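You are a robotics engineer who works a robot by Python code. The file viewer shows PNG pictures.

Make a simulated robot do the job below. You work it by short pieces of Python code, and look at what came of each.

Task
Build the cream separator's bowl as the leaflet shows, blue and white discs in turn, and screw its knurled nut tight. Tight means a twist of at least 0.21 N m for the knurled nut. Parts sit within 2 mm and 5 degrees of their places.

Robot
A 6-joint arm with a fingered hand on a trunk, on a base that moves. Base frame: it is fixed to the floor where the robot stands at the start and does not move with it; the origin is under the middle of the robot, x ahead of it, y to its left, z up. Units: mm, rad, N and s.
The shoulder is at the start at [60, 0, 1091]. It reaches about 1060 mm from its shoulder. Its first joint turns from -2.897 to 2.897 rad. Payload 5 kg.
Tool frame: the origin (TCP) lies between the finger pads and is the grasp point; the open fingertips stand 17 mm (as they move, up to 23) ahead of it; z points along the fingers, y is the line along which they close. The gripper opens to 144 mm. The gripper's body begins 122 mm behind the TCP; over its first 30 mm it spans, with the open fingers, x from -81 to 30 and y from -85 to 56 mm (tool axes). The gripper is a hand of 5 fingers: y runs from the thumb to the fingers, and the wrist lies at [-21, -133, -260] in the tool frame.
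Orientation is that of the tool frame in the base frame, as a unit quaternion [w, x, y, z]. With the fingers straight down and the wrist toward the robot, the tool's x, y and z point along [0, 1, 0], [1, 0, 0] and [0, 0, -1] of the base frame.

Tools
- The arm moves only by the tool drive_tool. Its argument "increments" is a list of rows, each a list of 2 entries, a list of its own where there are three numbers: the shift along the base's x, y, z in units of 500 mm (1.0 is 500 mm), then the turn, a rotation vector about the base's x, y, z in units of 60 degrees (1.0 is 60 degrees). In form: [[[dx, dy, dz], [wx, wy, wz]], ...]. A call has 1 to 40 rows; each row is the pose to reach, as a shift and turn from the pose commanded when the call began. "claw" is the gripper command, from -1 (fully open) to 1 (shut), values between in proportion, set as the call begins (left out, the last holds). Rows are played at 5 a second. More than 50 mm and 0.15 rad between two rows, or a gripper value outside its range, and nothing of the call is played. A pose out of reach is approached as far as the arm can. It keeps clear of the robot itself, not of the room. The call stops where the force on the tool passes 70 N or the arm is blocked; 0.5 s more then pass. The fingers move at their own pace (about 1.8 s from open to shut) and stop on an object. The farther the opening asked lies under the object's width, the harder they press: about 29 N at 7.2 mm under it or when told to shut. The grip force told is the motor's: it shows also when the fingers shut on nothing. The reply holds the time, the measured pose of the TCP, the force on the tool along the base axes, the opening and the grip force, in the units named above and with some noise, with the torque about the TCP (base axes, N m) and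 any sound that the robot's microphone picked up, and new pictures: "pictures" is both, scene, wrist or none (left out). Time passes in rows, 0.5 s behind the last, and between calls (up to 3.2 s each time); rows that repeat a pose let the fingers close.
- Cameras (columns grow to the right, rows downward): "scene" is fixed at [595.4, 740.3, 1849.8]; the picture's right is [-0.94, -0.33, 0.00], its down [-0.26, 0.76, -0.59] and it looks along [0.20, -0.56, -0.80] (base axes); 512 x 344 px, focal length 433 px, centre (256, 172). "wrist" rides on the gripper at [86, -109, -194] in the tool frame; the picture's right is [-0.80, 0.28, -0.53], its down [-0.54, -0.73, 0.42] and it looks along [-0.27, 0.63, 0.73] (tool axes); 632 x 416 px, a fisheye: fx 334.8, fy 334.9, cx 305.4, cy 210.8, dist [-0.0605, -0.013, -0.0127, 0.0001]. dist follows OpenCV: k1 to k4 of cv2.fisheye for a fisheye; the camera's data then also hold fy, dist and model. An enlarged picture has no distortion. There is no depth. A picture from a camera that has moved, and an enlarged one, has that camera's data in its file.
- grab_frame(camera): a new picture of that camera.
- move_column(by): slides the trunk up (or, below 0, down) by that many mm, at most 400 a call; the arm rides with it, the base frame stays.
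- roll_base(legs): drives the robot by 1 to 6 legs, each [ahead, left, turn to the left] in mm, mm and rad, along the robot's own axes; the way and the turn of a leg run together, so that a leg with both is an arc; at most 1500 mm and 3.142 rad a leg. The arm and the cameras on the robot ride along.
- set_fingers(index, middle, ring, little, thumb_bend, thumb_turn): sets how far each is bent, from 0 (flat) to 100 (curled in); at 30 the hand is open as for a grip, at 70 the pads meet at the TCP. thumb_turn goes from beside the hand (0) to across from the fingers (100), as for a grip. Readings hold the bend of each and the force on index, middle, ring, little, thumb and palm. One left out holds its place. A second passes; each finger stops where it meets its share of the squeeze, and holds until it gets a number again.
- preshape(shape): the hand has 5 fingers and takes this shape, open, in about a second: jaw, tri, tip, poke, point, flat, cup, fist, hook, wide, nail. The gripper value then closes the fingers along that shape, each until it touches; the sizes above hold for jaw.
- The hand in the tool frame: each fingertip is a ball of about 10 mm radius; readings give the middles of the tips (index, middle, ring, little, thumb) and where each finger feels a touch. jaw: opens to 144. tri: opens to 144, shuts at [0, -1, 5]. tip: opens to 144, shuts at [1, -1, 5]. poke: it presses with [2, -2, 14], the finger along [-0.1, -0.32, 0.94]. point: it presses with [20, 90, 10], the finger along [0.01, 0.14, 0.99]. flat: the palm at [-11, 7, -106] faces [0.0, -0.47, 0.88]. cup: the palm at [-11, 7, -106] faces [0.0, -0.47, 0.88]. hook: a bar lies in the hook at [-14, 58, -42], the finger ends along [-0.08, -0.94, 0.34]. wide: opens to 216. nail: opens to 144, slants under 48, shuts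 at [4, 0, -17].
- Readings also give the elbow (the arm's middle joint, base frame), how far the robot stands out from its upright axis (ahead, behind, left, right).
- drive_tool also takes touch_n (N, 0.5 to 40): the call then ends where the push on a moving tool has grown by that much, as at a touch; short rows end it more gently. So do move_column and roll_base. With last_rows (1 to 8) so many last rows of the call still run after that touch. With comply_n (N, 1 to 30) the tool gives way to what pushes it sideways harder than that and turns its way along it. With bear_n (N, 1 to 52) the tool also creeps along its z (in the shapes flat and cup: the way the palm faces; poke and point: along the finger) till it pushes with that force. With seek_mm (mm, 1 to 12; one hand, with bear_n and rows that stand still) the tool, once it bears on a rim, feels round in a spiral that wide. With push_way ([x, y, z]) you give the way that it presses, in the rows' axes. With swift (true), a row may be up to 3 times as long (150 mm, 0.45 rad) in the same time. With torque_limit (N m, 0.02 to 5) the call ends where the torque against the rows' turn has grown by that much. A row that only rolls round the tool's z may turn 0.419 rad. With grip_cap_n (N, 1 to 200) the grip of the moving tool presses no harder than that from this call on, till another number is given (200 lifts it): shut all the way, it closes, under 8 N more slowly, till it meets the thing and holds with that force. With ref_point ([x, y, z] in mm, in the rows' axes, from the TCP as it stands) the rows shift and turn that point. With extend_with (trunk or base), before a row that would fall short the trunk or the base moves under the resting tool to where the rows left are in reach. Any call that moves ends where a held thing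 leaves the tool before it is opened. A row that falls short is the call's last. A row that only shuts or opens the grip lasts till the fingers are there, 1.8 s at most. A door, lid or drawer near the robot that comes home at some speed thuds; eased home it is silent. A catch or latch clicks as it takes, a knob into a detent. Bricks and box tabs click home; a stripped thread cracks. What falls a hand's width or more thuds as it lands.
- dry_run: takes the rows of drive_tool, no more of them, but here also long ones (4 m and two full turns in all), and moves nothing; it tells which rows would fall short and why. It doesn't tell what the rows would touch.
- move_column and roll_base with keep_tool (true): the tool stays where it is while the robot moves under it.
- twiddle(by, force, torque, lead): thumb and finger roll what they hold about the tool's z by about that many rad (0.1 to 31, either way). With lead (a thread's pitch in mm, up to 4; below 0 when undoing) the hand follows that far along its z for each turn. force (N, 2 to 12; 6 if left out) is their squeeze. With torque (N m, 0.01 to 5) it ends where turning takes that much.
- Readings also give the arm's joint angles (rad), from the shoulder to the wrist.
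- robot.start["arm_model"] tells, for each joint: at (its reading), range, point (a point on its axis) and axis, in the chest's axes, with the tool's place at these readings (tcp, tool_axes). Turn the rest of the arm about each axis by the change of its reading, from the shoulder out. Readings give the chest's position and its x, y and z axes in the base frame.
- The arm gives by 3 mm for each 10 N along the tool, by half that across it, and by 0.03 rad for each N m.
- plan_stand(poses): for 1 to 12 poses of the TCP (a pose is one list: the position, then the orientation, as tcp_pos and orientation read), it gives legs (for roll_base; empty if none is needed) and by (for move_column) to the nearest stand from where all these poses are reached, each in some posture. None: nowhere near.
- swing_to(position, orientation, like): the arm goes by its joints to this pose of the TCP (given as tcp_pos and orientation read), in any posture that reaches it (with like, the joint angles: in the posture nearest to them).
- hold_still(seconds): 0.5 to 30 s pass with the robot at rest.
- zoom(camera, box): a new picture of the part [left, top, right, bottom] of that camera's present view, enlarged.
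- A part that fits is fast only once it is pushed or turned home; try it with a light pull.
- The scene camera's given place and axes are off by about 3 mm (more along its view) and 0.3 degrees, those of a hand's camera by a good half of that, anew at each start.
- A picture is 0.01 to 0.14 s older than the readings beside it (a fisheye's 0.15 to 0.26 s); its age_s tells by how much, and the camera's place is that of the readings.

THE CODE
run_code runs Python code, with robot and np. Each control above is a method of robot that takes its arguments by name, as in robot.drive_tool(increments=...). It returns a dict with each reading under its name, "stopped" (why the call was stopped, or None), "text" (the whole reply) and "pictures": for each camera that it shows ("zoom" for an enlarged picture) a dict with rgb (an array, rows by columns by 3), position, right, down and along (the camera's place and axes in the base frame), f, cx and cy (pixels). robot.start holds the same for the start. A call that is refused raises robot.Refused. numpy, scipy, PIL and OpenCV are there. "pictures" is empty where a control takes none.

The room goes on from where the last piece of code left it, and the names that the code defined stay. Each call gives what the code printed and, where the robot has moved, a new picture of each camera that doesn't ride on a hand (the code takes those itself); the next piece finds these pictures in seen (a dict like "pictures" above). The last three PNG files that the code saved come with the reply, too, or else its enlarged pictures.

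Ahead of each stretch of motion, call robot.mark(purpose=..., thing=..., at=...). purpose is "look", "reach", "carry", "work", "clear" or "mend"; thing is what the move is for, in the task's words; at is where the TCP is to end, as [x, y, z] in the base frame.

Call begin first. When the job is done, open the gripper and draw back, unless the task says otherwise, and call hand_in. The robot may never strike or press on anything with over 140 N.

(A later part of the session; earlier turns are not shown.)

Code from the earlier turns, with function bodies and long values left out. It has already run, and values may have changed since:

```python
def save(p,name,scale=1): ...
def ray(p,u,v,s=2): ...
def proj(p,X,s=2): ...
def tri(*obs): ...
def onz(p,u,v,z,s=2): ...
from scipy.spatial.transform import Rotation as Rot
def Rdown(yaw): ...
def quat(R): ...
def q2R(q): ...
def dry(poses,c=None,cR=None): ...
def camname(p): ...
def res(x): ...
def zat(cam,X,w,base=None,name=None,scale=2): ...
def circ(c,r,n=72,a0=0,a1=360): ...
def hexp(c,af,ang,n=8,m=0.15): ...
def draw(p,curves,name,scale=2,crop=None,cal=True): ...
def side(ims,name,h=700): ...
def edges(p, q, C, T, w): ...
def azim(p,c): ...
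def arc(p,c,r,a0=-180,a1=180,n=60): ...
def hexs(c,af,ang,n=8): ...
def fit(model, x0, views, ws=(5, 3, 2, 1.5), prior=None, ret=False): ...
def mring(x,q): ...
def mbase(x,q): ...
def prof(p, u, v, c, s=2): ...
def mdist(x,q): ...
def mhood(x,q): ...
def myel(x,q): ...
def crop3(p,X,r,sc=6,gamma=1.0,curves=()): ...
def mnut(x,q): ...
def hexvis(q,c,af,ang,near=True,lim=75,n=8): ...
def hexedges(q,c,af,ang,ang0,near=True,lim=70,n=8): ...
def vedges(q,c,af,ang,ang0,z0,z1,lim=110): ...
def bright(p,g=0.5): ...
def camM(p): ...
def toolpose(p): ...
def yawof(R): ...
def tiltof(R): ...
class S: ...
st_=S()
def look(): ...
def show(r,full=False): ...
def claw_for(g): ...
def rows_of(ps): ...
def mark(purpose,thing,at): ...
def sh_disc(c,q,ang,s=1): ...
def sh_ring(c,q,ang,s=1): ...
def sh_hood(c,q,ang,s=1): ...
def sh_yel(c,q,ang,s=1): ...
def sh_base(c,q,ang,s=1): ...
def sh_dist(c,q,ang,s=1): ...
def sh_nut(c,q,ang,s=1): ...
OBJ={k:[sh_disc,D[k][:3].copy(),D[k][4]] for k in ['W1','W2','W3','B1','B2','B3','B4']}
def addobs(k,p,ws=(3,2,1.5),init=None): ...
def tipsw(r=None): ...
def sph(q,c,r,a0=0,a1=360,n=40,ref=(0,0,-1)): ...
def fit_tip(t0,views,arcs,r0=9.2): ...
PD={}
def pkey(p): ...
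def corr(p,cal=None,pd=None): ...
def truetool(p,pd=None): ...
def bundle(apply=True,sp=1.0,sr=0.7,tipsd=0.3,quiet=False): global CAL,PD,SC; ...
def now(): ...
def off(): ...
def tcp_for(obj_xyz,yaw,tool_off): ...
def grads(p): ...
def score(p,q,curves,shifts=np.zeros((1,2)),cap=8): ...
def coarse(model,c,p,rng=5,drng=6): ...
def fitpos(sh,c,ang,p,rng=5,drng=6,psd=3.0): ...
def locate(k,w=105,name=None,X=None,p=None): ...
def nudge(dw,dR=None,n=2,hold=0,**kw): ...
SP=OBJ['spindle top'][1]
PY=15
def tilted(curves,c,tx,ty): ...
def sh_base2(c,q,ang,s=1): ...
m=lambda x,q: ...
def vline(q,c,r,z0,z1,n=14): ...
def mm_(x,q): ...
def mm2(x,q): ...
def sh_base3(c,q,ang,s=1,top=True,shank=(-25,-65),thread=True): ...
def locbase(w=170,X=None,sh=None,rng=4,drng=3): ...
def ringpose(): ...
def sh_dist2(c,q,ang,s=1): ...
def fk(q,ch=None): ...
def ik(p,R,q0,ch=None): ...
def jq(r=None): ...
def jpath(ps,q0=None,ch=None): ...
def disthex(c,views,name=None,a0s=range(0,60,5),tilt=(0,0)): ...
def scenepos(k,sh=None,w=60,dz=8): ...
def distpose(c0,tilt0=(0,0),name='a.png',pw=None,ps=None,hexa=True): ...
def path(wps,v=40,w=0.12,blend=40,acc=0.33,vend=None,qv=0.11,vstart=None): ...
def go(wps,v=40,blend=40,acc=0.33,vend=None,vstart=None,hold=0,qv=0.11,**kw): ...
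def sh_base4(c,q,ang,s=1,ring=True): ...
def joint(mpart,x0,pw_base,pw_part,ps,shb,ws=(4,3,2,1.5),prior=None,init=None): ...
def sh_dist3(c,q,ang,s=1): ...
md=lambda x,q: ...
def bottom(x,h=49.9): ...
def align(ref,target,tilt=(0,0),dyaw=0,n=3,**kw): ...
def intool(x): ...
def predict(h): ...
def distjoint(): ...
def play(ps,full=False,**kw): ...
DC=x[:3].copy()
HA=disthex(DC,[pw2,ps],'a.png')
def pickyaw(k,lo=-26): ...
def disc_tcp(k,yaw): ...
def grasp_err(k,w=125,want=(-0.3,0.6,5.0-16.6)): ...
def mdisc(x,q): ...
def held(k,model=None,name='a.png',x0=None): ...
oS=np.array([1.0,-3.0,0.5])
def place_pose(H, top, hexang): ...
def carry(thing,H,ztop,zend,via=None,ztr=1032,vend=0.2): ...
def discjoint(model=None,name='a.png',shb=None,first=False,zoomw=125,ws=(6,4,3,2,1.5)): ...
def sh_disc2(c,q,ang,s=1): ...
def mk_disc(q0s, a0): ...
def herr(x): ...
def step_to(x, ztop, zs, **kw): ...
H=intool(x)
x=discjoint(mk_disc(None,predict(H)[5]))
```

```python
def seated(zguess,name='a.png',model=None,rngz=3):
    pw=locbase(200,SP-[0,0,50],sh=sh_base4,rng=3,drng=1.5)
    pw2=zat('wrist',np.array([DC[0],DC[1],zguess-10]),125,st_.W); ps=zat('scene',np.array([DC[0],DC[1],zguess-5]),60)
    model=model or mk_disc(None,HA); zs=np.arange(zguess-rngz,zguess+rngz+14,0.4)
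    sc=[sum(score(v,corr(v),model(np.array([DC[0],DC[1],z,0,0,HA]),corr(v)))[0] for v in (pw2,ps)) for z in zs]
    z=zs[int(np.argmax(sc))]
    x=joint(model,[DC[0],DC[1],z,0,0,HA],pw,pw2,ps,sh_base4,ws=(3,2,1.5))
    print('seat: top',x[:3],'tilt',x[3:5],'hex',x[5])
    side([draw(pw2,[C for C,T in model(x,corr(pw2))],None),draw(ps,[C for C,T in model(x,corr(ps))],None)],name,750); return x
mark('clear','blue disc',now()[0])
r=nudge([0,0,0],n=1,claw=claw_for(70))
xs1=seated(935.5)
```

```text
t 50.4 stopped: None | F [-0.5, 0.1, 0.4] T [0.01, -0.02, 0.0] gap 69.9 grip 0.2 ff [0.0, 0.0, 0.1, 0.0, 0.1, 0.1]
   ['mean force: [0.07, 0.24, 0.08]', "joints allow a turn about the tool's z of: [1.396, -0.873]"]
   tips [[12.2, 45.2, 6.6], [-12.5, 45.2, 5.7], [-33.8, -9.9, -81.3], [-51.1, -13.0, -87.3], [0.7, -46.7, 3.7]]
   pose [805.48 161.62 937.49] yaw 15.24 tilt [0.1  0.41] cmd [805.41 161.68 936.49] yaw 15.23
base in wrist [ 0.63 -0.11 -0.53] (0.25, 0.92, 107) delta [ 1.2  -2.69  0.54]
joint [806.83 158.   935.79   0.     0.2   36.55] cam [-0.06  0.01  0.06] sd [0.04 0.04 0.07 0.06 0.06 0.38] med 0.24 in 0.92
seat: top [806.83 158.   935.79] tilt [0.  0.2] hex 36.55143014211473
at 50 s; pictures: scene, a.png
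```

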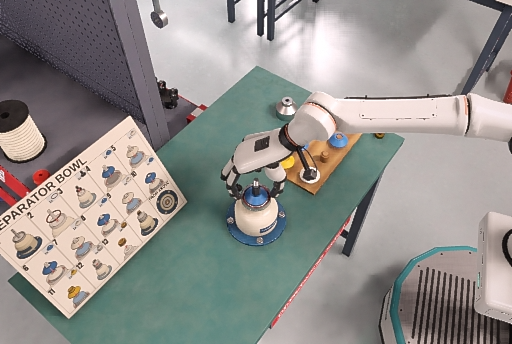

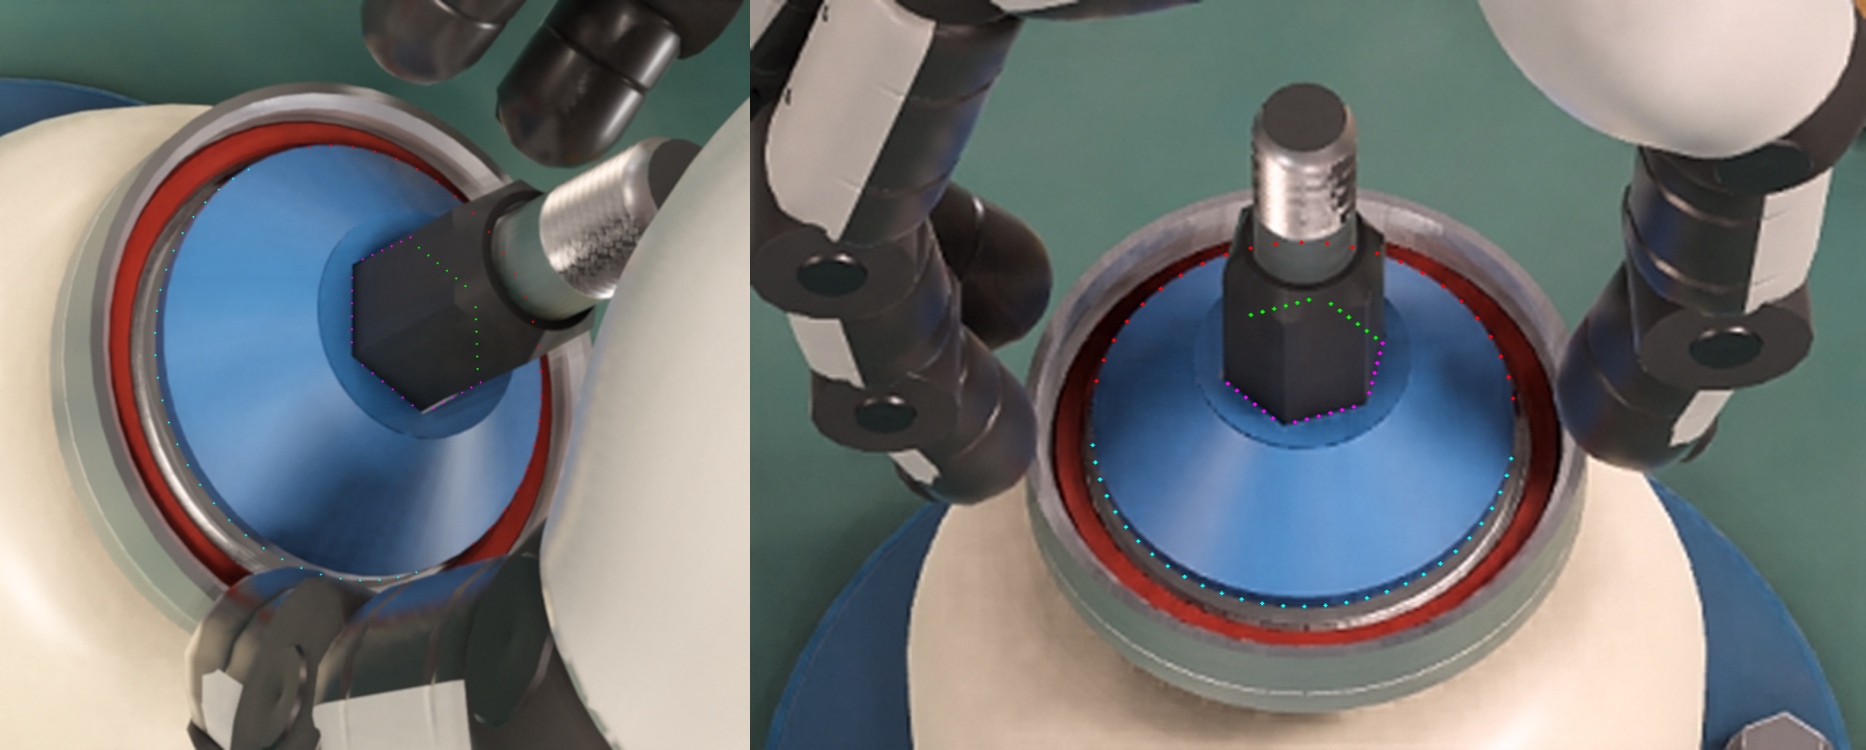

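```python
oB=np.array([0.5,-2.3,2.0]); LOG=[]
def fetch(k,thing,lo=-26,model=None,pre=30):
    gy=pickyaw(k,lo); tg=disc_tcp(k,gy); print(k,'yaw',gy,tg); mark('reach',thing,tg)
    c=st_.cmd; p=tg-oB; R0=st_.cmdR; R=Rdown(gy); mid=lambda t:Rot.from_rotvec(t*(R*R0.inv()).as_rotvec())*R0
    u=(p-c)[:2]; u/=np.linalg.norm(u)
    r=go([((c[0],c[1],1035),R0),((c[0]+u[0]*90,c[1]+u[1]*90,1030),mid(0.3)),(p+[0,0,pre+60],R),(p+[0,0,pre],R)],blend=30,vend=0.2)
    if r['stopped']: return None
    st_.delta=np.array([0.8,-1.8,1.0])
    e,pp=grasp_err(k,110); e0=e+[0,0,pre]; LOG.append((k,'pre',e0))
    if np.linalg.norm(e0)>7: print('far off'); save(pp,'a.png',1.5); return None
    ps_=[(st_.cmd+np.array([e[0]*t,e[1]*t,e[2]*f]),st_.cmdR) for t,f in [(0.7,0.12),(1,0.4),(1,0.7),(1,0.91),(1,1)]]
    r=play(ps_)
    e,pp=grasp_err(k); LOG.append((k,'low',e))
    if np.linalg.norm(e)>4 or max(r['finger forces'])>0.4: print('off or touching'); save(pp,'a.png',1.5); return None
    r=nudge(e*0.8,n=1,hold=3,claw=1,grip_cap_n=8)
    return held(k,model or mk_disc(None,OBJ[k][2]))
H=fetch('W1','white disc')
```

```text
W1 yaw -21.042712740486156 [702.46 -23.4  827.9 ]
17 rows; q5 min 0.57
t 54.3 stopped: None | F [0.2, 0.7, -0.3] T [-0.02, 0.04, 0.02] gap 69.5 grip 0.0 ff [0.0, 0.0, 0.0, 0.0, 0.0, 0.1]
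   ["joints allow a turn about the tool's z of: [2.094, -0.175]"]
   tips [[12.2, 45.2, 6.6], [-12.5, 45.2, 5.7], [-34.7, -10.1, -79.2], [-51.7, -11.9, -88.0], [0.7, -46.7, 3.7]]
   pose [701.35 -19.82 857.64] yaw -20.92 tilt [0.28 0.07] cmd [701.96 -21.1  855.9 ] yaw -21.04
locate W1 [-0.75  0.54 -0.7 ] (0.24, 0.92, 71)
top in tool [-1.7   0.69 19.86] move [ -0.46  -1.19 -31.47] off [ 0.94 -1.06  3.43]
t 55.7 stopped: None | F [-1.0, 0.7, 0.7] T [0.01, -0.05, 0.01] gap 69.5 grip 0.0 ff [0.4, 0.5, 0.1, 0.0, 0.1, 0.1]
   ['touch: [[17.9, 47.5, 16.9], [-18.8, 43.0, 17.4], -, -, -]', "joints allow a turn about the tool's z of: [2.094, 0.0]"]
   tips [[12.2, 45.2, 6.6], [-12.5, 45.2, 5.7], [-34.7, -10.1, -79.2], [-51.7, -11.9, -88.0], [0.7, -46.7, 3.7]]
   pose [702.36 -21.62 826.9 ] yaw -20.90 tilt [ 0.35 -0.03] cmd [701.5  -22.29 824.43] yaw -21.04
locate W1 [ 1.23 -0.71  0.51] (0.23, 0.9, 70)
top in tool [ -0.45   0.43 -11.38] move [-0.21 -0.08 -0.22] off [ 1.18 -0.96  3.66]
off or touching
at 56 s; pictures: scene, a.png
```

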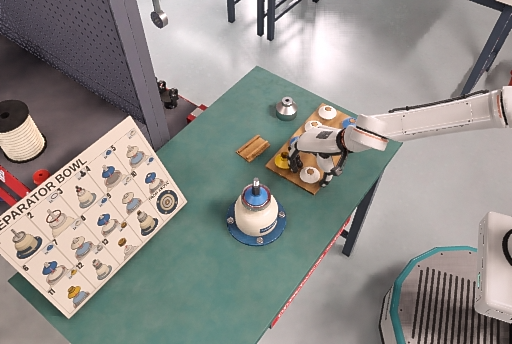

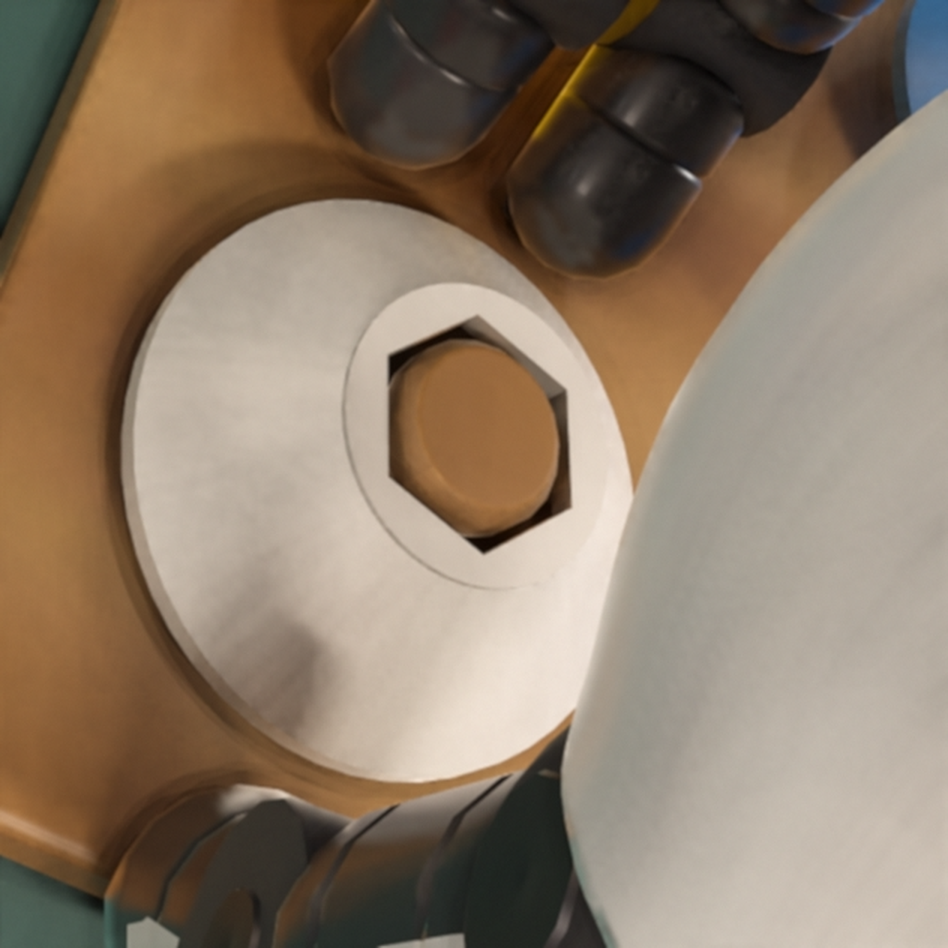

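```python
k='W1'
r=nudge([0,0,0.6],n=1,hold=3,claw=1,grip_cap_n=8)
H=held(k,mk_disc(None,OBJ[k][2]),name='b.png')
def okhold(H): return st_.last['grip_force']>4 and min(np.array(st_.last['finger forces'])[[0,1,4]])>1 and np.linalg.norm(H[0]-[-0.5,0.4,-11.5])<3.5
oS=np.array([0.3,-2.9,2.0])
def bring(thing,mk=None):
    global H
    mk=mk or mk_disc
    r=carry(thing,H,1003,949)
    if r['stopped']: return None
    st_.delta=np.array([0.6,-2.8,0.8])
    x=discjoint(mk(None,predict(H)[5]),first=True); H=intool(x); LOG.append((thing,'high',x[:3]-DC)); return x
if okhold(H): x=bring('white disc')
```

```text
t 57.6 stopped: None | F [-0.3, 0.0, 2.2] T [0.05, -0.03, -0.01] gap 48.9 grip 7.9 ff [5.8, 3.0, 0.0, 0.0, 9.0, 0.1]
   ['mean force: [-0.39, 0.1, 2.41]', 'touch: [[11.8, 28.8, 9.5], [-8.6, 27.2, 5.1], -, -, [2.5, -31.3, 6.3]]', "joints allow a turn about the tool's z of: [2.094, 0.0]"]
   tips [[12.8, 34.1, 6.3], [-11.3, 33.9, 5.9], [-34.5, -9.2, -88.7], [-51.4, -8.8, -97.1], [0.5, -38.4, 5.3]]
   pose [702.52 -21.63 827.06] yaw -20.93 tilt [0.42 0.05] cmd [701.5  -22.29 825.03] yaw -21.04
held [702.75 -23.79 839.94   0.64  -0.08  -0.04] (0.2, 0.87, 75) in tool [ -0.44   0.06 -11.7 ]
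19 rows; q5 min 0.50
t 61.8 stopped: None | F [-0.3, 0.1, 0.5] T [0.03, -0.02, -0.02] gap 49.0 grip 8.8 ff [4.4, 3.0, 0.0, 0.1, 7.5, 0.1]
   ['touch: [[10.3, 27.1, 5.3], [-9.0, 26.8, 6.5], -, -, [2.2, -28.8, 4.2]]', "joints allow a turn about the tool's z of: [1.222, -0.873]"]
   tips [[12.8, 34.1, 6.3], [-11.3, 33.9, 5.9], [-35.6, -7.7, -92.7], [-52.6, -7.2, -100.2], [1.1, -37.5, 5.4]]
   pose [804.84 161.52 990.1 ] yaw 15.00 tilt [-0.1   0.27] cmd [805.75 160.86 989.3 ] yaw 15.11
base in wrist [-0.52  0.72 -0.76] (0.23, 0.87, 140) delta [ 1.12 -3.52  1.56]
joint [ 806.33  157.76 1001.35   -0.12    0.45   34.91] cam [ 0.8  -1.18 -1.27] sd [0.04 0.05 0.08 0.08 0.07 0.42] med 0.32 in 0.82
top rel [ 0.11  0.16 37.09] tilt [-0.12  0.45] hex err -1.1 in tool [ -0.12  -0.15 -11.81] off [ 0.64 -2.96  0.24]
at 62 s; pictures: scene, b.png, a.png
```

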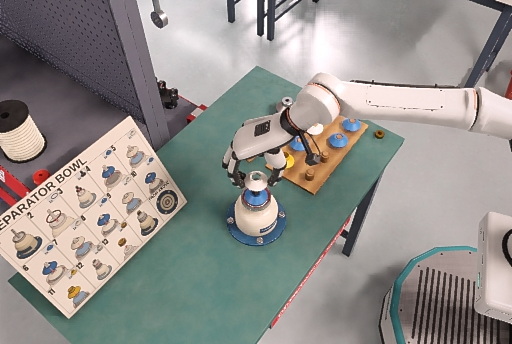

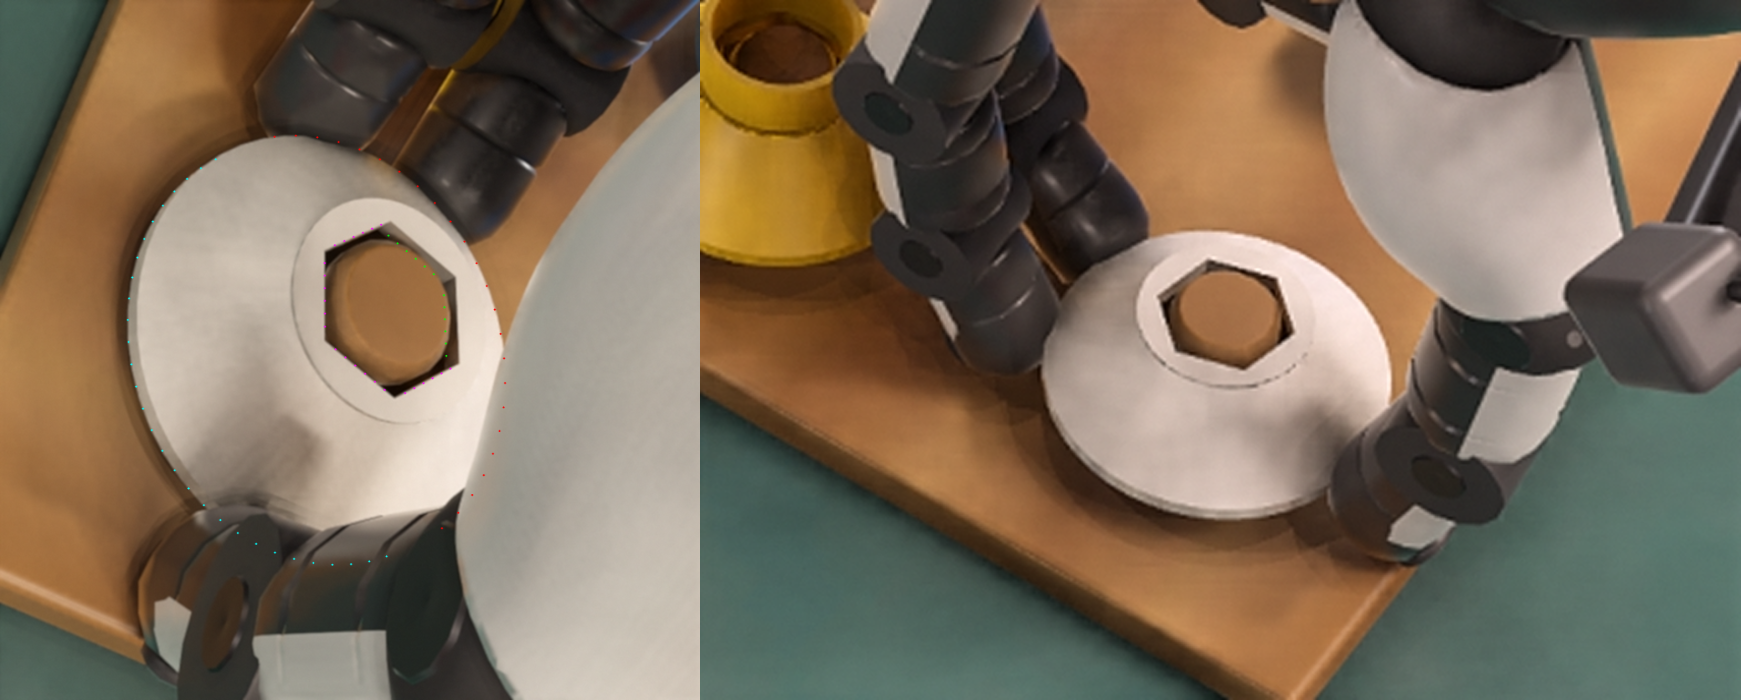

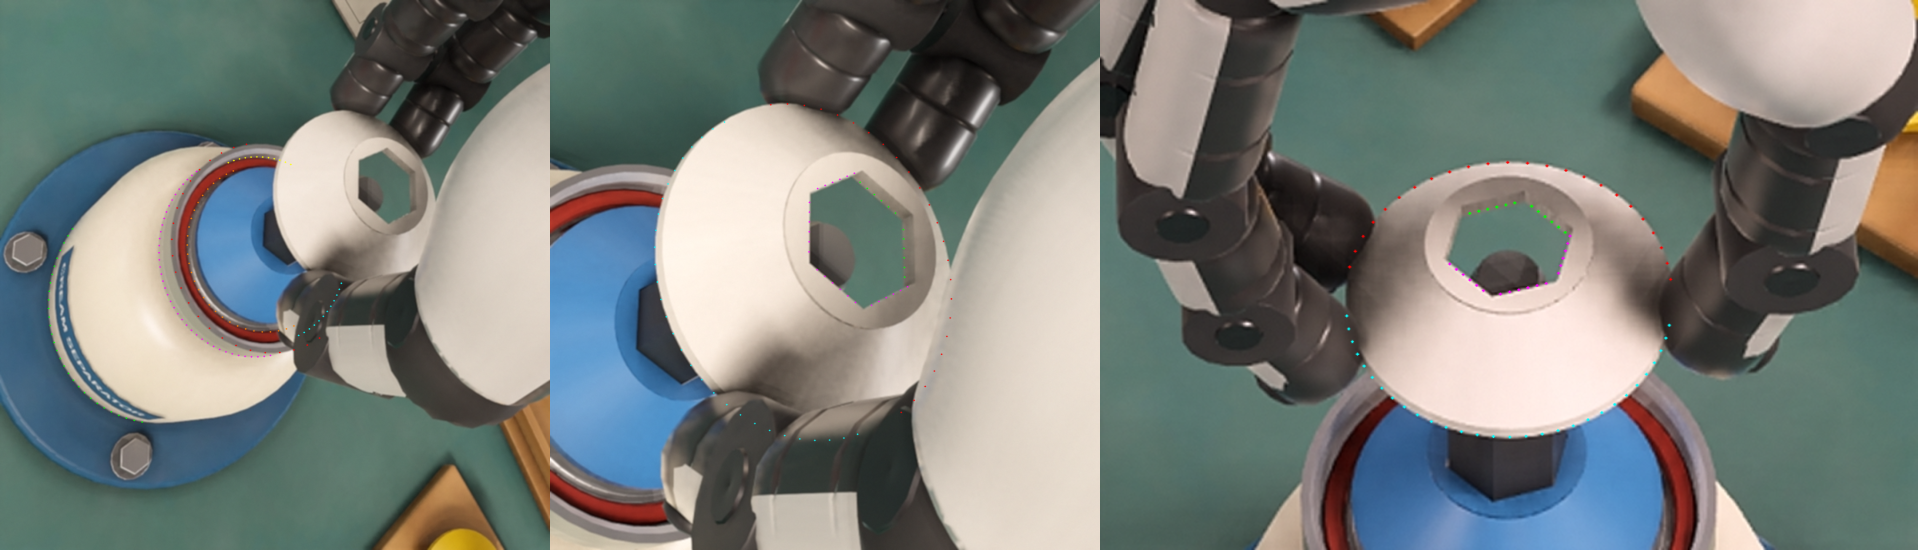

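```python
HA=36.2; DC[:2]=[806.35,157.75]
def put(thing,x,zrel,zseat,mk=None,ff=(0,0)):
    global H
    mk=mk or mk_disc
    xx=x.copy(); xx[:2]+=ff
    r=step_to(xx,DC[2]+5.5,[(0.7,0.1),(1,0.33),(1,0.63),(1,0.88),(1,1)])
    x=discjoint(mk(None,predict(H)[5]),name='b.png'); H=intool(x); LOG.append((thing,'low',x[:3]-DC))
    if np.hypot(*(x[:2]-DC[:2]))>2.6 or abs(herr(x))>3.5 or np.hypot(*x[3:5])>2.5: print('not aligned'); return x,False
    L=x[2]-zrel; zs=[0.5,2.5,5.5]+list(np.arange(9.5,L-2,4.5))+[L]; zs=[z for z in zs if z<L-0.5]+[L]
    r=step_to(x,zrel,[(1,z/L) for z in zs],touch_n=3.5)
    x=discjoint(mk(None,predict(H)[5]),name='b.png'); H=intool(x)
    if x[2]>zrel+2.0 or np.hypot(*x[3:5])>3: print('stuck high'); return x,False
    mark('clear',thing,now()[0])
    r=nudge([0,0,0],n=1,claw=claw_for(70))
    xs=seated(zseat,model=mk(None,HA)); return xs,abs(xs[2]-zseat)<1.0
xs2,ok=put('white disc',x,949.7,939.0,ff=(0.5,-0.5)); print(ok)
```

```text
shift [-0.4   0.51 -0.  ] turn [ 0.12 -0.45  1.29]
t 63.1 stopped: None | F [-1.0, -0.2, 0.2] T [0.01, 0.02, 0.0] gap 49.3 grip 8.0 ff [4.5, 3.7, 0.0, 0.0, 8.2, 0.1]
   ['touch: [[10.0, 26.8, 5.7], [-8.5, 27.7, 6.1], -, -, [0.6, -29.3, 3.6]]', "joints allow a turn about the tool's z of: [1.396, -0.873]"]
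   tips [[12.8, 34.1, 6.3], [-11.3, 33.9, 5.9], [-35.6, -7.7, -92.7], [-52.6, -7.2, -100.2], [1.3, -37.4, 3.7]]
   pose [806.52 161.46 960.17] yaw 16.30 tilt [-0.05 -0.58] cmd [805.35 161.36 957.7 ] yaw 16.40
base in wrist [ 1.26 -1.7  -0.32] (0.25, 0.93, 126) delta [ 0.29 -1.92 -0.24]
joint [806.69 159.26 972.19   0.08  -0.15  36.98] cam [ 0.17  0.34 -0.08] sd [0.03 0.04 0.08 0.07 0.07 0.32] med 0.25 in 0.83
top rel [0.34 1.51 7.93] tilt [ 0.08 -0.15] hex err 0.8 in tool [ -0.31  -0.06 -12.16] off [ 1.44 -1.8   2.32]
shift [-0.37 -1.53 -0.  ] turn [-0.08  0.15 -0.78]
t 64.9 stopped: None | F [0.9, 0.8, 0.8] T [0.04, -0.02, -0.01] gap 49.3 grip 8.3 ff [5.7, 3.9, 0.0, 0.0, 7.8, 0.1]
   ['touch: [[11.0, 28.2, 7.4], [-8.6, 26.7, 5.7], -, -, [1.3, -29.0, 3.6]]', "joints allow a turn about the tool's z of: [1.396, -0.873]"]
   tips [[13.2, 34.9, 6.4], [-11.3, 33.9, 5.9], [-35.6, -7.7, -92.7], [-52.6, -7.2, -100.2], [1.3, -37.4, 3.7]]
   pose [804.84 160.49 937.64] yaw 15.90 tilt [-0.19 -0.07] cmd [804.98 159.83 935.22] yaw 15.61
base in wrist [-0.88  0.51 -1.02] (0.23, 0.87, 100) delta [ 1.14 -2.41  0.88]
joint [805.66 157.97 951.05  -0.25   0.53  36.67] cam [ 0.21  0.32 -0.38] sd [0.04 0.04 0.08 0.06 0.07 0.32] med 0.26 in 0.86
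top rel [ -0.69   0.22 -13.21] tilt [-0.25  0.53] hex err 0.5 in tool [ -0.06  -0.34 -12.73] off [ 1.01 -1.75  3.1 ]
t 66.6 stopped: None | F [-0.2, 0.5, -0.4] T [0.0, 0.0, 0.0] gap 70.6 grip 0.1 ff [0.1, 0.0, 0.1, 0.1, 0.1, 0.0]
   ['mean force: [0.15, 0.05, 0.38]', "joints allow a turn about the tool's z of: [1.396, -0.873]"]
   tips [[12.9, 45.1, 5.0], [-12.0, 44.8, 5.9], [-34.7, -9.1, -79.7], [-52.4, -11.5, -88.9], [-0.5, -46.5, 4.4]]
   pose [804.78 160.38 937.27] yaw 15.89 tilt [-0.22 -0.03] cmd [804.98 159.83 935.22] yaw 15.61
base in wrist [0.47 0.24 0.21] (0.24, 0.91, 116) delta [ 0.68 -2.65  0.47]
joint [806.36 157.97 939.46   0.1    0.31  36.27] cam [-0.04  0.01  0.06] sd [0.03 0.03 0.07 0.06 0.06 0.35] med 0.23 in 0.91
seat: top [806.36 157.97 939.46] tilt [0.1  0.31] hex 36.267380976872346
True
at 67 s; pictures: scene, b.png, a.png
```

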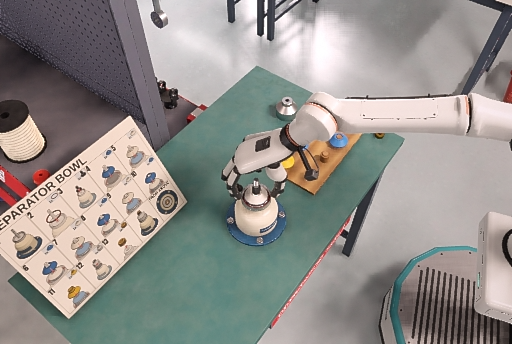

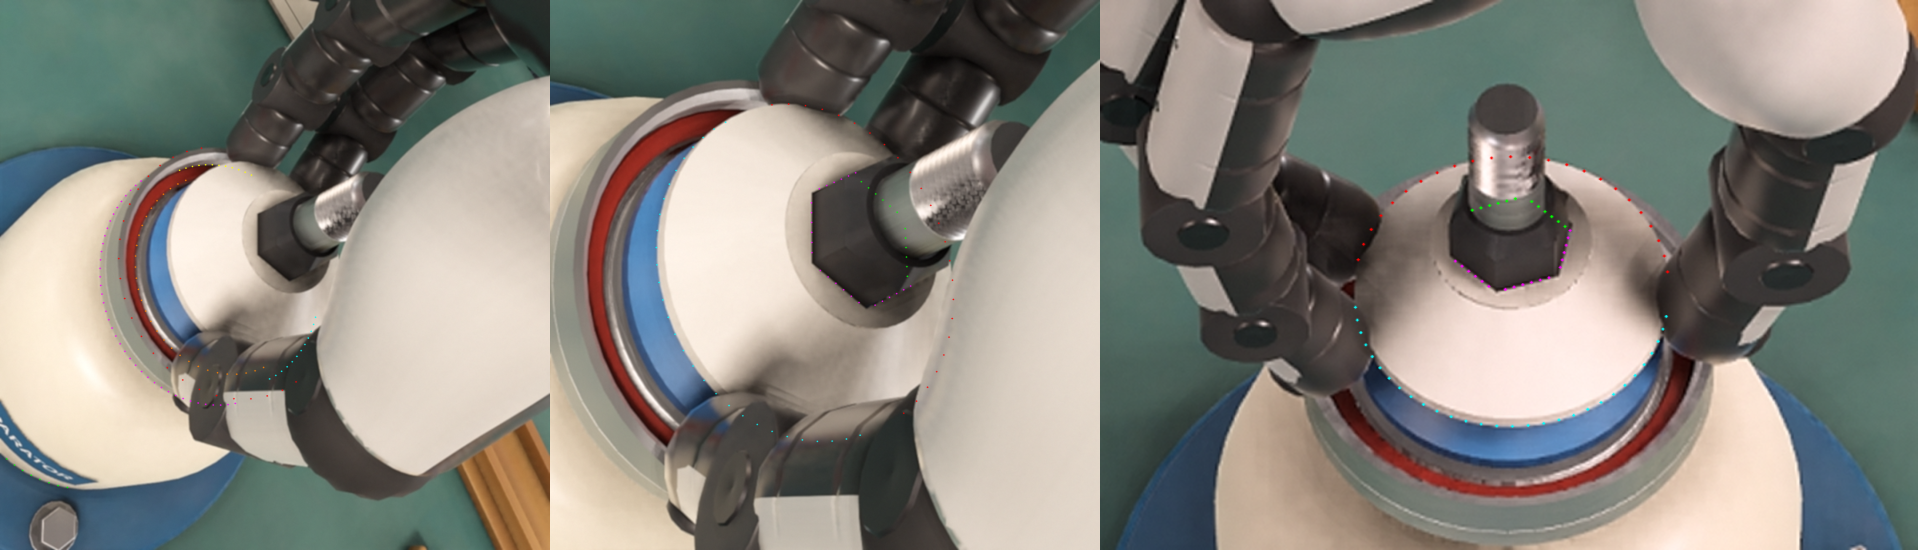

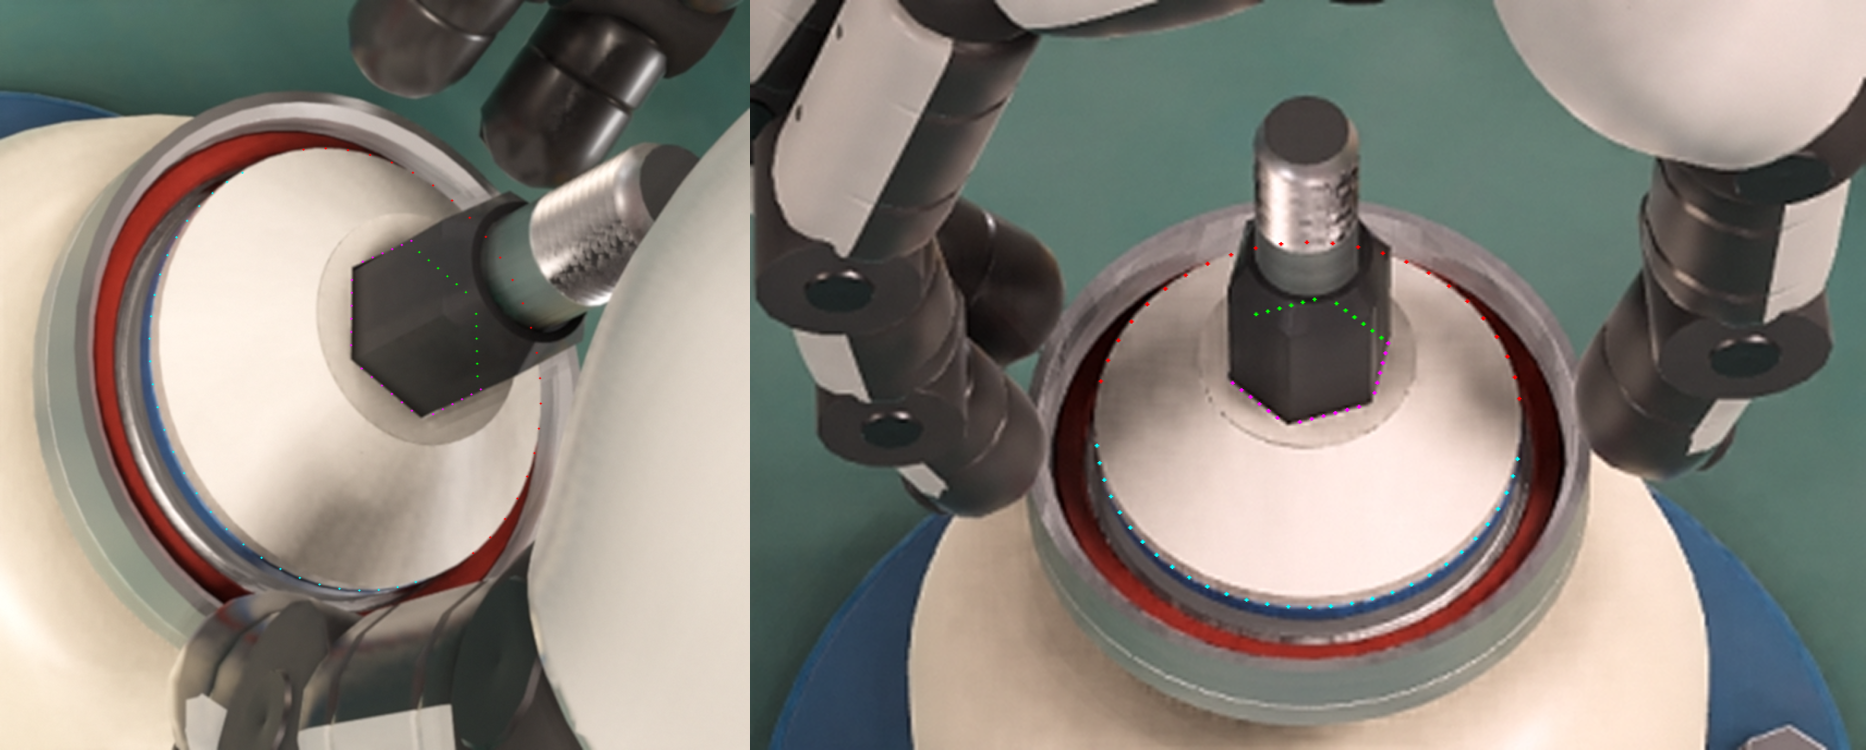

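```python
oB=np.array([0.8,-1.6,3.3]); WANT=np.array([-0.3,0.5,-10.9])
def disc_tcp(k,yaw):
    c=OBJ[k][1].copy(); c[2]=839.5; return tcp_for(c,yaw,WANT)
def grasp_err(k,w=125,want=None):
    sh,c,ang=OBJ[k]; want=WANT-[0,0,c[2]-839.5] if want is None else want
    d,p=locate(k,w); tp,tR=now(); it=tR.inv().apply(c+d-tp)
    PD[pkey(p)][:3]-=d; now(); e=tR.apply(it-want); print('top in tool',it,'move',e,'off',off()); return e,p
def step_to(x,ztop,zs,**kw):
    tp,tR=now(); he=herr(x) if abs(herr(x))>1.2 else 0; tl=x[3:5] if np.hypot(*x[3:5])>0.9 else (0,0)
    dR=Rot.from_euler('z',-he,degrees=True)*Rot.from_rotvec(np.radians([-tl[0],-tl[1],0]))
    dv=np.array([DC[0],DC[1],x[2]])+dR.apply(tp-x[:3])-tp; print('shift',dv,'turn',np.degrees(dR.as_rotvec()))
    ps_=[(st_.cmd+dv*t-[0,0,(x[2]-ztop)*f],Rot.from_rotvec(dR.as_rotvec()*t)*st_.cmdR) for t,f in zs]
    return play(ps_,**kw)
def fetch(k,thing,lo=-26,model=None,pre=30):
    gy=pickyaw(k,lo); tg=disc_tcp(k,gy); print(k,'yaw',gy,tg); mark('reach',thing,tg)
    c=st_.cmd; p=tg-oB; R0=st_.cmdR; R=Rdown(gy); mid=lambda t:Rot.from_rotvec(t*(R*R0.inv()).as_rotvec())*R0
    u=(p-c)[:2]; u/=np.linalg.norm(u)
    r=go([((c[0],c[1],1035),R0),((c[0]+u[0]*90,c[1]+u[1]*90,1030),mid(0.3)),(p+[0,0,pre+60],R),(p+[0,0,pre],R)],blend=30,vend=0.2)
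    if r['stopped']: return None
    st_.delta=np.array([0.8,-1.8,1.0])
    e,pp=grasp_err(k,110); e0=e+[0,0,pre]; LOG.append((k,'pre',e0))
    if np.linalg.norm(e0)>7: print('far off'); save(pp,'a.png',1.5); return None
    ps_=[(st_.cmd+np.array([e[0]*t,e[1]*t,e[2]*f]),st_.cmdR) for t,f in [(0.7,0.12),(1,0.4),(1,0.7),(1,0.91),(1,1)]]
    r=play(ps_)
    e,pp=grasp_err(k); LOG.append((k,'low',e))
    if np.linalg.norm(e)>4 or max(r['finger forces'])>1.5: print('off or touching'); save(pp,'a.png',1.5); return None
    r=nudge(e*0.8,n=1,hold=3,claw=1,grip_cap_n=8)
    return held(k,model or mk_disc(None,OBJ[k][2]),name='b.png')
def okhold(H,want=None): return H is not None and st_.last['grip_force']>4 and min(np.array(st_.last['finger forces'])[[0,1,4]])>1 and np.linalg.norm(H[0]-(WANT if want is None else want))<3.5
oS=np.array([0.6,-2.5,2.0])
H=fetch('B3','blue disc')
if okhold(H): x=bring('blue disc')
```

```text
B3 yaw -4.370774970622453 [ 653.2  -183.88  828.6 ]
18 rows; q5 min 0.53
t 70.9 stopped: None | F [0.1, 0.3, -0.4] T [-0.02, -0.01, -0.01] gap 70.6 grip 0.1 ff [0.1, 0.0, 0.0, 0.1, 0.0, 0.0]
   ["joints allow a turn about the tool's z of: [0.0, -1.745]"]
   tips [[12.9, 45.1, 5.0], [-12.0, 44.8, 5.9], [-34.7, -10.3, -78.6], [-51.2, -11.8, -88.2], [-0.5, -46.5, 4.4]]
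   pose [ 653.48 -183.98  856.94] yaw -4.39 tilt [0.15 0.  ] cmd [ 652.4  -182.28  855.3 ] yaw -4.37
locate B3 [ 0.48 -0.19  0.7 ] (0.23, 0.99, 70)
top in tool [ 1.31 -0.23 17.8 ] move [ -0.6    1.74 -28.64] off [ 1.4  -3.31  1.94]
t 72.2 stopped: None | F [0.3, 0.1, 0.1] T [0.0, -0.05, -0.01] gap 70.5 grip 0.0 ff [0.1, 0.2, 0.0, 0.1, 0.0, 0.0]
   ["joints allow a turn about the tool's z of: [0.0, -1.745]"]
   tips [[12.9, 45.1, 5.0], [-12.0, 44.8, 5.9], [-34.7, -10.3, -78.6], [-51.2, -11.8, -88.2], [-0.5, -46.5, 4.4]]
   pose [ 651.81 -181.35  828.2 ] yaw -4.28 tilt [0.13 0.05] cmd [ 651.8  -180.54  826.66] yaw -4.37
locate B3 [-0.47 -0.06 -2.04] (0.23, 0.94, 72)
top in tool [-1.2   1.17 -8.91] move [ 0.6  -0.94 -1.94] off [ 0.79 -2.37  3.88]
t 73.6 stopped: None | F [-1.7, 0.1, 0.9] T [0.03, 0.01, 0.0] gap 53.5 grip 7.8 ff [1.0, 1.2, 0.0, 0.0, 2.2, 0.0]
   ['mean force: [0.59, 0.16, 1.39]', 'touch: [[14.0, 31.7, 11.2], [-9.2, 27.3, 6.1], -, -, [0.3, -33.1, 6.6]]', "joints allow a turn about the tool's z of: [0.0, -1.745]"]
   tips [[11.7, 35.6, 6.3], [-12.2, 35.1, 5.0], [-34.6, -10.0, -78.7], [-51.2, -11.8, -88.2], [-0.1, -39.4, 3.4]]
   pose [ 652.55 -180.93  826.16] yaw -4.35 tilt [ 0.17 -0.03] cmd [ 652.28 -181.29  825.11] yaw -4.37
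held [ 653.06 -183.48  839.9     0.31    0.18   17.39] (0.24, 0.9, 73) in tool [ -0.97  -0.21 -11.4 ]
at 74 s; pictures: scene, b.png
```

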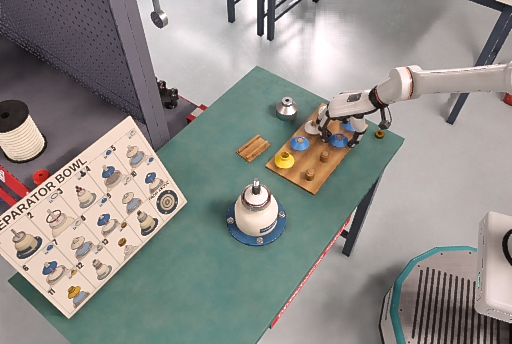

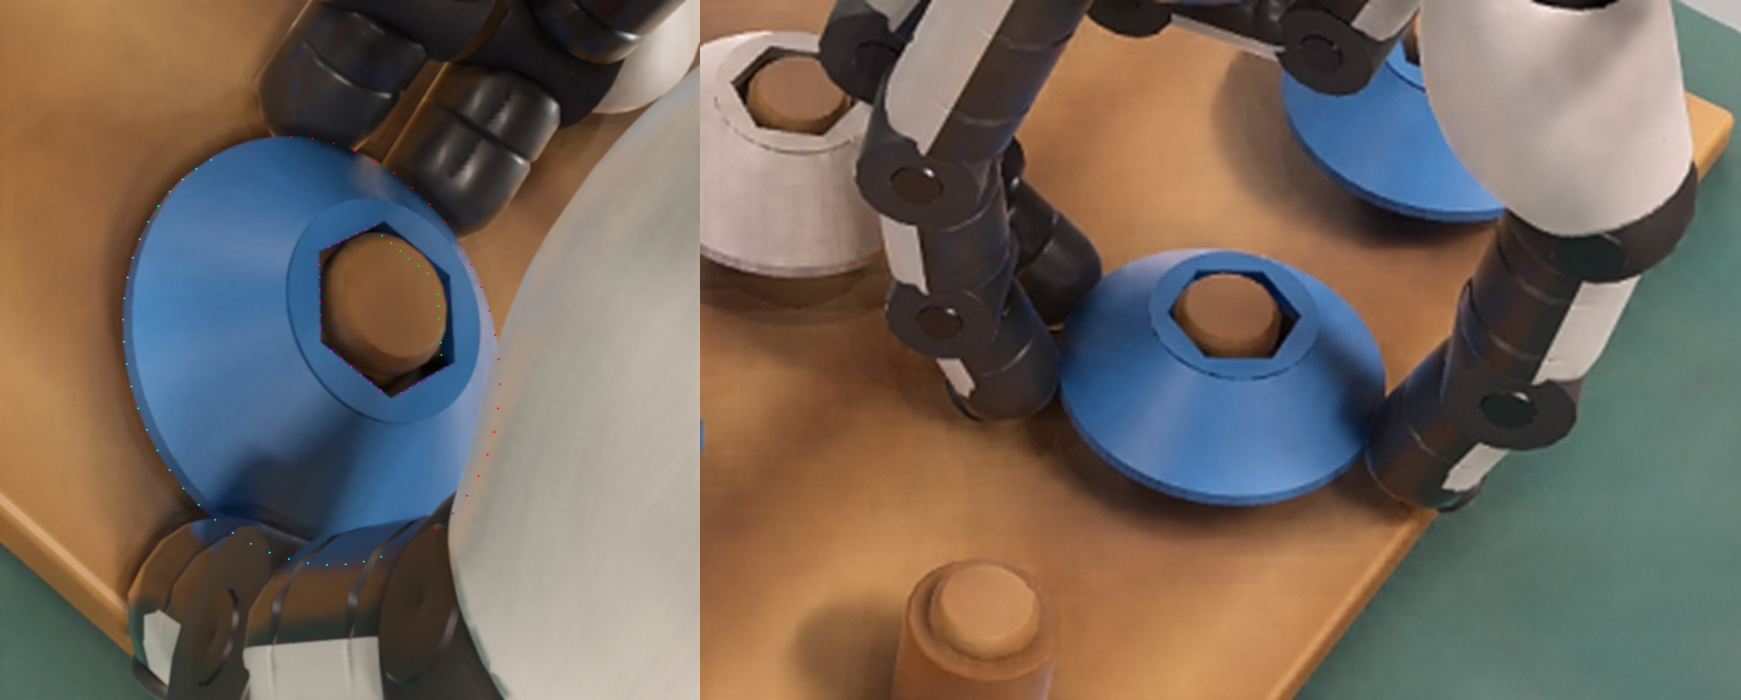

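```python
def carry(thing,H,ztop,zend,ztr=1032,vend=0.2,lead=0):
    p,R=place_pose(H,[DC[0],DC[1],ztop],HA); mark('carry',thing,p+[0,0,zend-ztop]); p=p-oS; c=st_.cmd; R0=st_.cmdR
    mid=lambda t:Rot.from_rotvec(t*(R*R0.inv()).as_rotvec())*R0
    u=(c-p)[:2]; u/=np.linalg.norm(u)
    ps_=path([(c+[0,0,70],R0),((p[0]+u[0]*110,p[1]+u[1]*110,ztr),mid(0.8)),((p[0],p[1],ztr),R),(p,R)],blend=30,vend=vend,vstart=0.2)
    return play([(c,R0)]*lead+ps_)
def bring(thing,mk=None,lead=0,zend=949):
    global H
    mk=mk or mk_disc
    r=carry(thing,H,1003,zend,lead=lead)
    if r['stopped']: return None
    st_.delta=np.array([0.6,-2.8,0.8])
    x=discjoint(mk(None,predict(H)[5]),first=True); H=intool(x); LOG.append((thing,'high',x[:3]-DC)); return x
x=bring('blue disc',lead=1)
```

```text
t 77.8 stopped: None | F [0.2, -0.1, 0.6] T [0.03, 0.01, 0.01] gap 50.2 grip 7.7 ff [3.6, 4.8, 0.0, 0.0, 8.2, 0.1]
   ['touch: [[9.8, 26.3, 5.8], [-8.9, 27.9, 6.1], -, -, [2.0, -28.8, 3.9]]', "joints allow a turn about the tool's z of: [1.222, -0.873]"]
   tips [[12.0, 35.2, 6.3], [-11.6, 34.4, 5.2], [-35.2, -7.1, -93.0], [-52.4, -8.1, -100.1], [0.7, -37.4, 4.4]]
   pose [804.41 162.33 990.86] yaw 14.66 tilt [0.02 0.15] cmd [805.76 161.24 989.6 ] yaw 14.46
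base in wrist [-1.77 -0.36 -1.4 ] (0.23, 0.89, 137) delta [ 2.37 -2.44  2.2 ]
joint [ 806.07  160.25 1005.25   -0.68    0.33   35.29] cam [ 1.07 -0.38 -1.35] sd [0.04 0.05 0.08 0.07 0.09 0.41] med 0.25 in 0.85
top rel [-0.28  2.5  41.  ] tilt [-0.68  0.33] hex err -0.9 in tool [  0.76  -0.97 -13.89] off [ 1.41 -1.47  1.76]
at 78 s; pictures: scene, a.png
```

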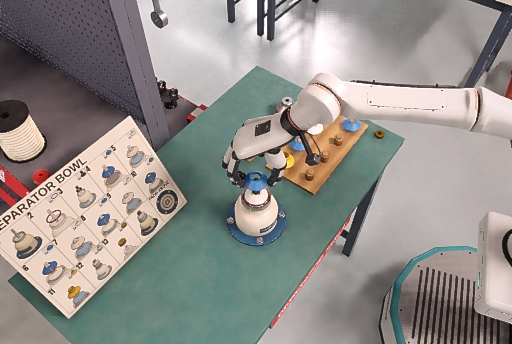

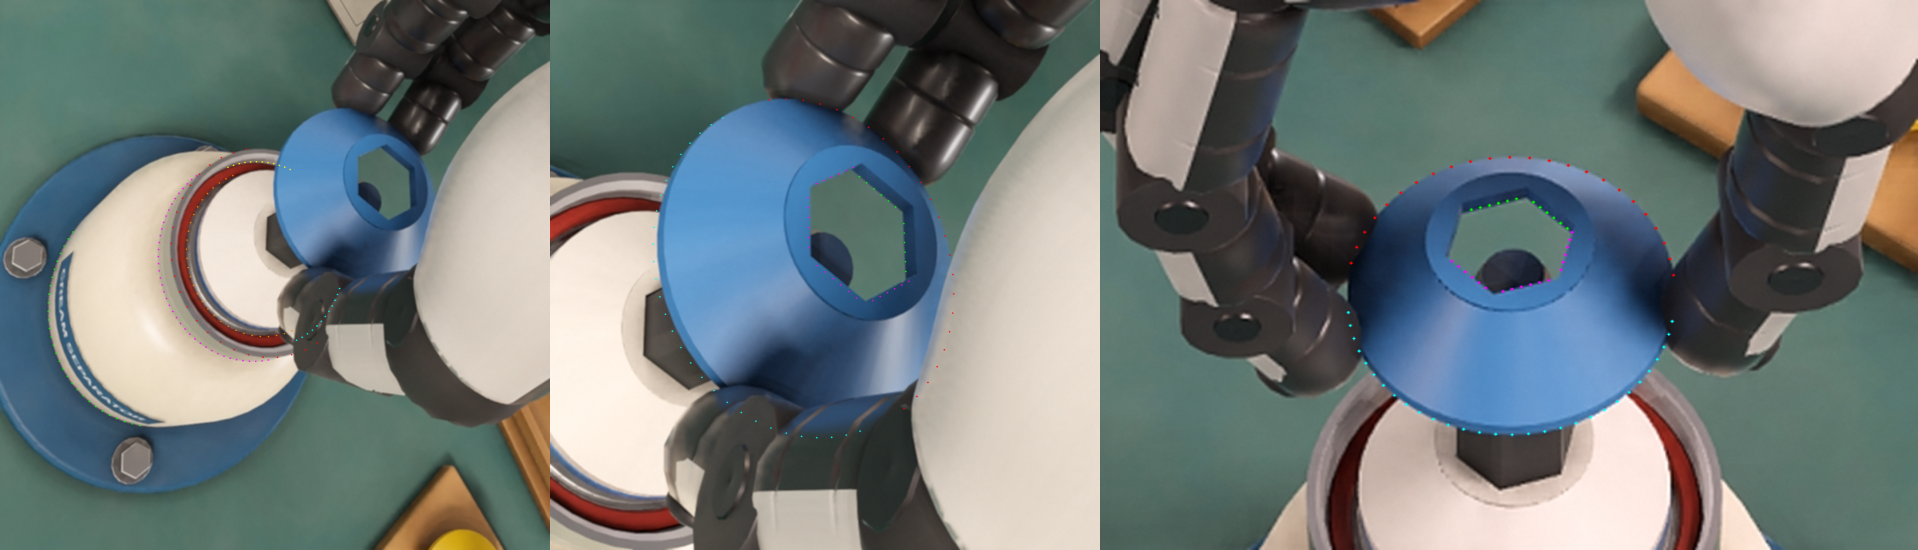

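```python
def discjoint(model=None,name='a.png',shb=None,first=False,zoomw=125,ws=(4,3,2,1.5),dzc=12):
    model=model or mdisc; shb=shb or sh_base4
    pw=locbase(200,SP-[0,0,50],sh=shb,rng=5 if first else 3,drng=3 if first else 1.5); x0=predict(H)
    pw2=zat('wrist',x0[:3]-[0,0,dzc],zoomw,st_.W); ps=zat('scene',x0[:3]-[0,0,dzc],60)
    mm=lambda c,q:model(np.r_[c,x0[3:]],q)
    cw=coarse(mm,x0[:3],pw2,3,1.5); xw,sw=fit(model,np.r_[cw,x0[3:]],[pw2],ws=(3,2,1.5),prior=lambda x:np.r_[(x[:3]-cw)/1.5,(x[3:]-x0[3:])/2])
    cs=coarse(mm,xw[:3],ps,3,0)
    X,e=tri((corr(pw2),*proj(corr(pw2),xw[:3])[0]),(corr(ps),*proj(corr(ps),cs)[0]))
    x0=np.r_[X,xw[3:]]
    x=joint(model,x0,pw,pw2,ps,shb,ws=ws)
    print('top rel',x[:3]-DC,'tilt',x[3:5],'hex err %.1f'%((x[5]-HA+30)%60-30),'in tool',intool(x)[0],'off',off(),'miss %.2f'%(2*e[0]))
    side([draw(pw,[C for C,T in shb(SP,corr(pw),0)],None),draw(pw2,[C for C,T in model(x,corr(pw2))],None),draw(ps,[C for C,T in model(x,corr(ps))],None)],name,550)
    return x
H=(np.array([-0.5,0.5,-11.4]),H[1])
x=discjoint(mk_disc(None,predict(H)[5]),first=True); H=intool(x)
```

```text
base in wrist [ 0.39 -0.16 -1.74] (0.24, 0.9, 138) delta [ 2.36 -2.42  2.25]
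joint [ 805.84  160.83 1006.17   -0.53    0.29   35.89] cam [ 0.21 -0.08 -0.86] sd [0.05 0.05 0.09 0.08 0.1  0.39] med 0.25 in 0.85
top rel [-0.51  3.08 41.91] tilt [-0.53  0.29] hex err -0.3 in tool [  1.26  -0.89 -13.91] off [ 1.22 -1.4   2.65] miss 0.77
at 78 s; pictures: a.png
```

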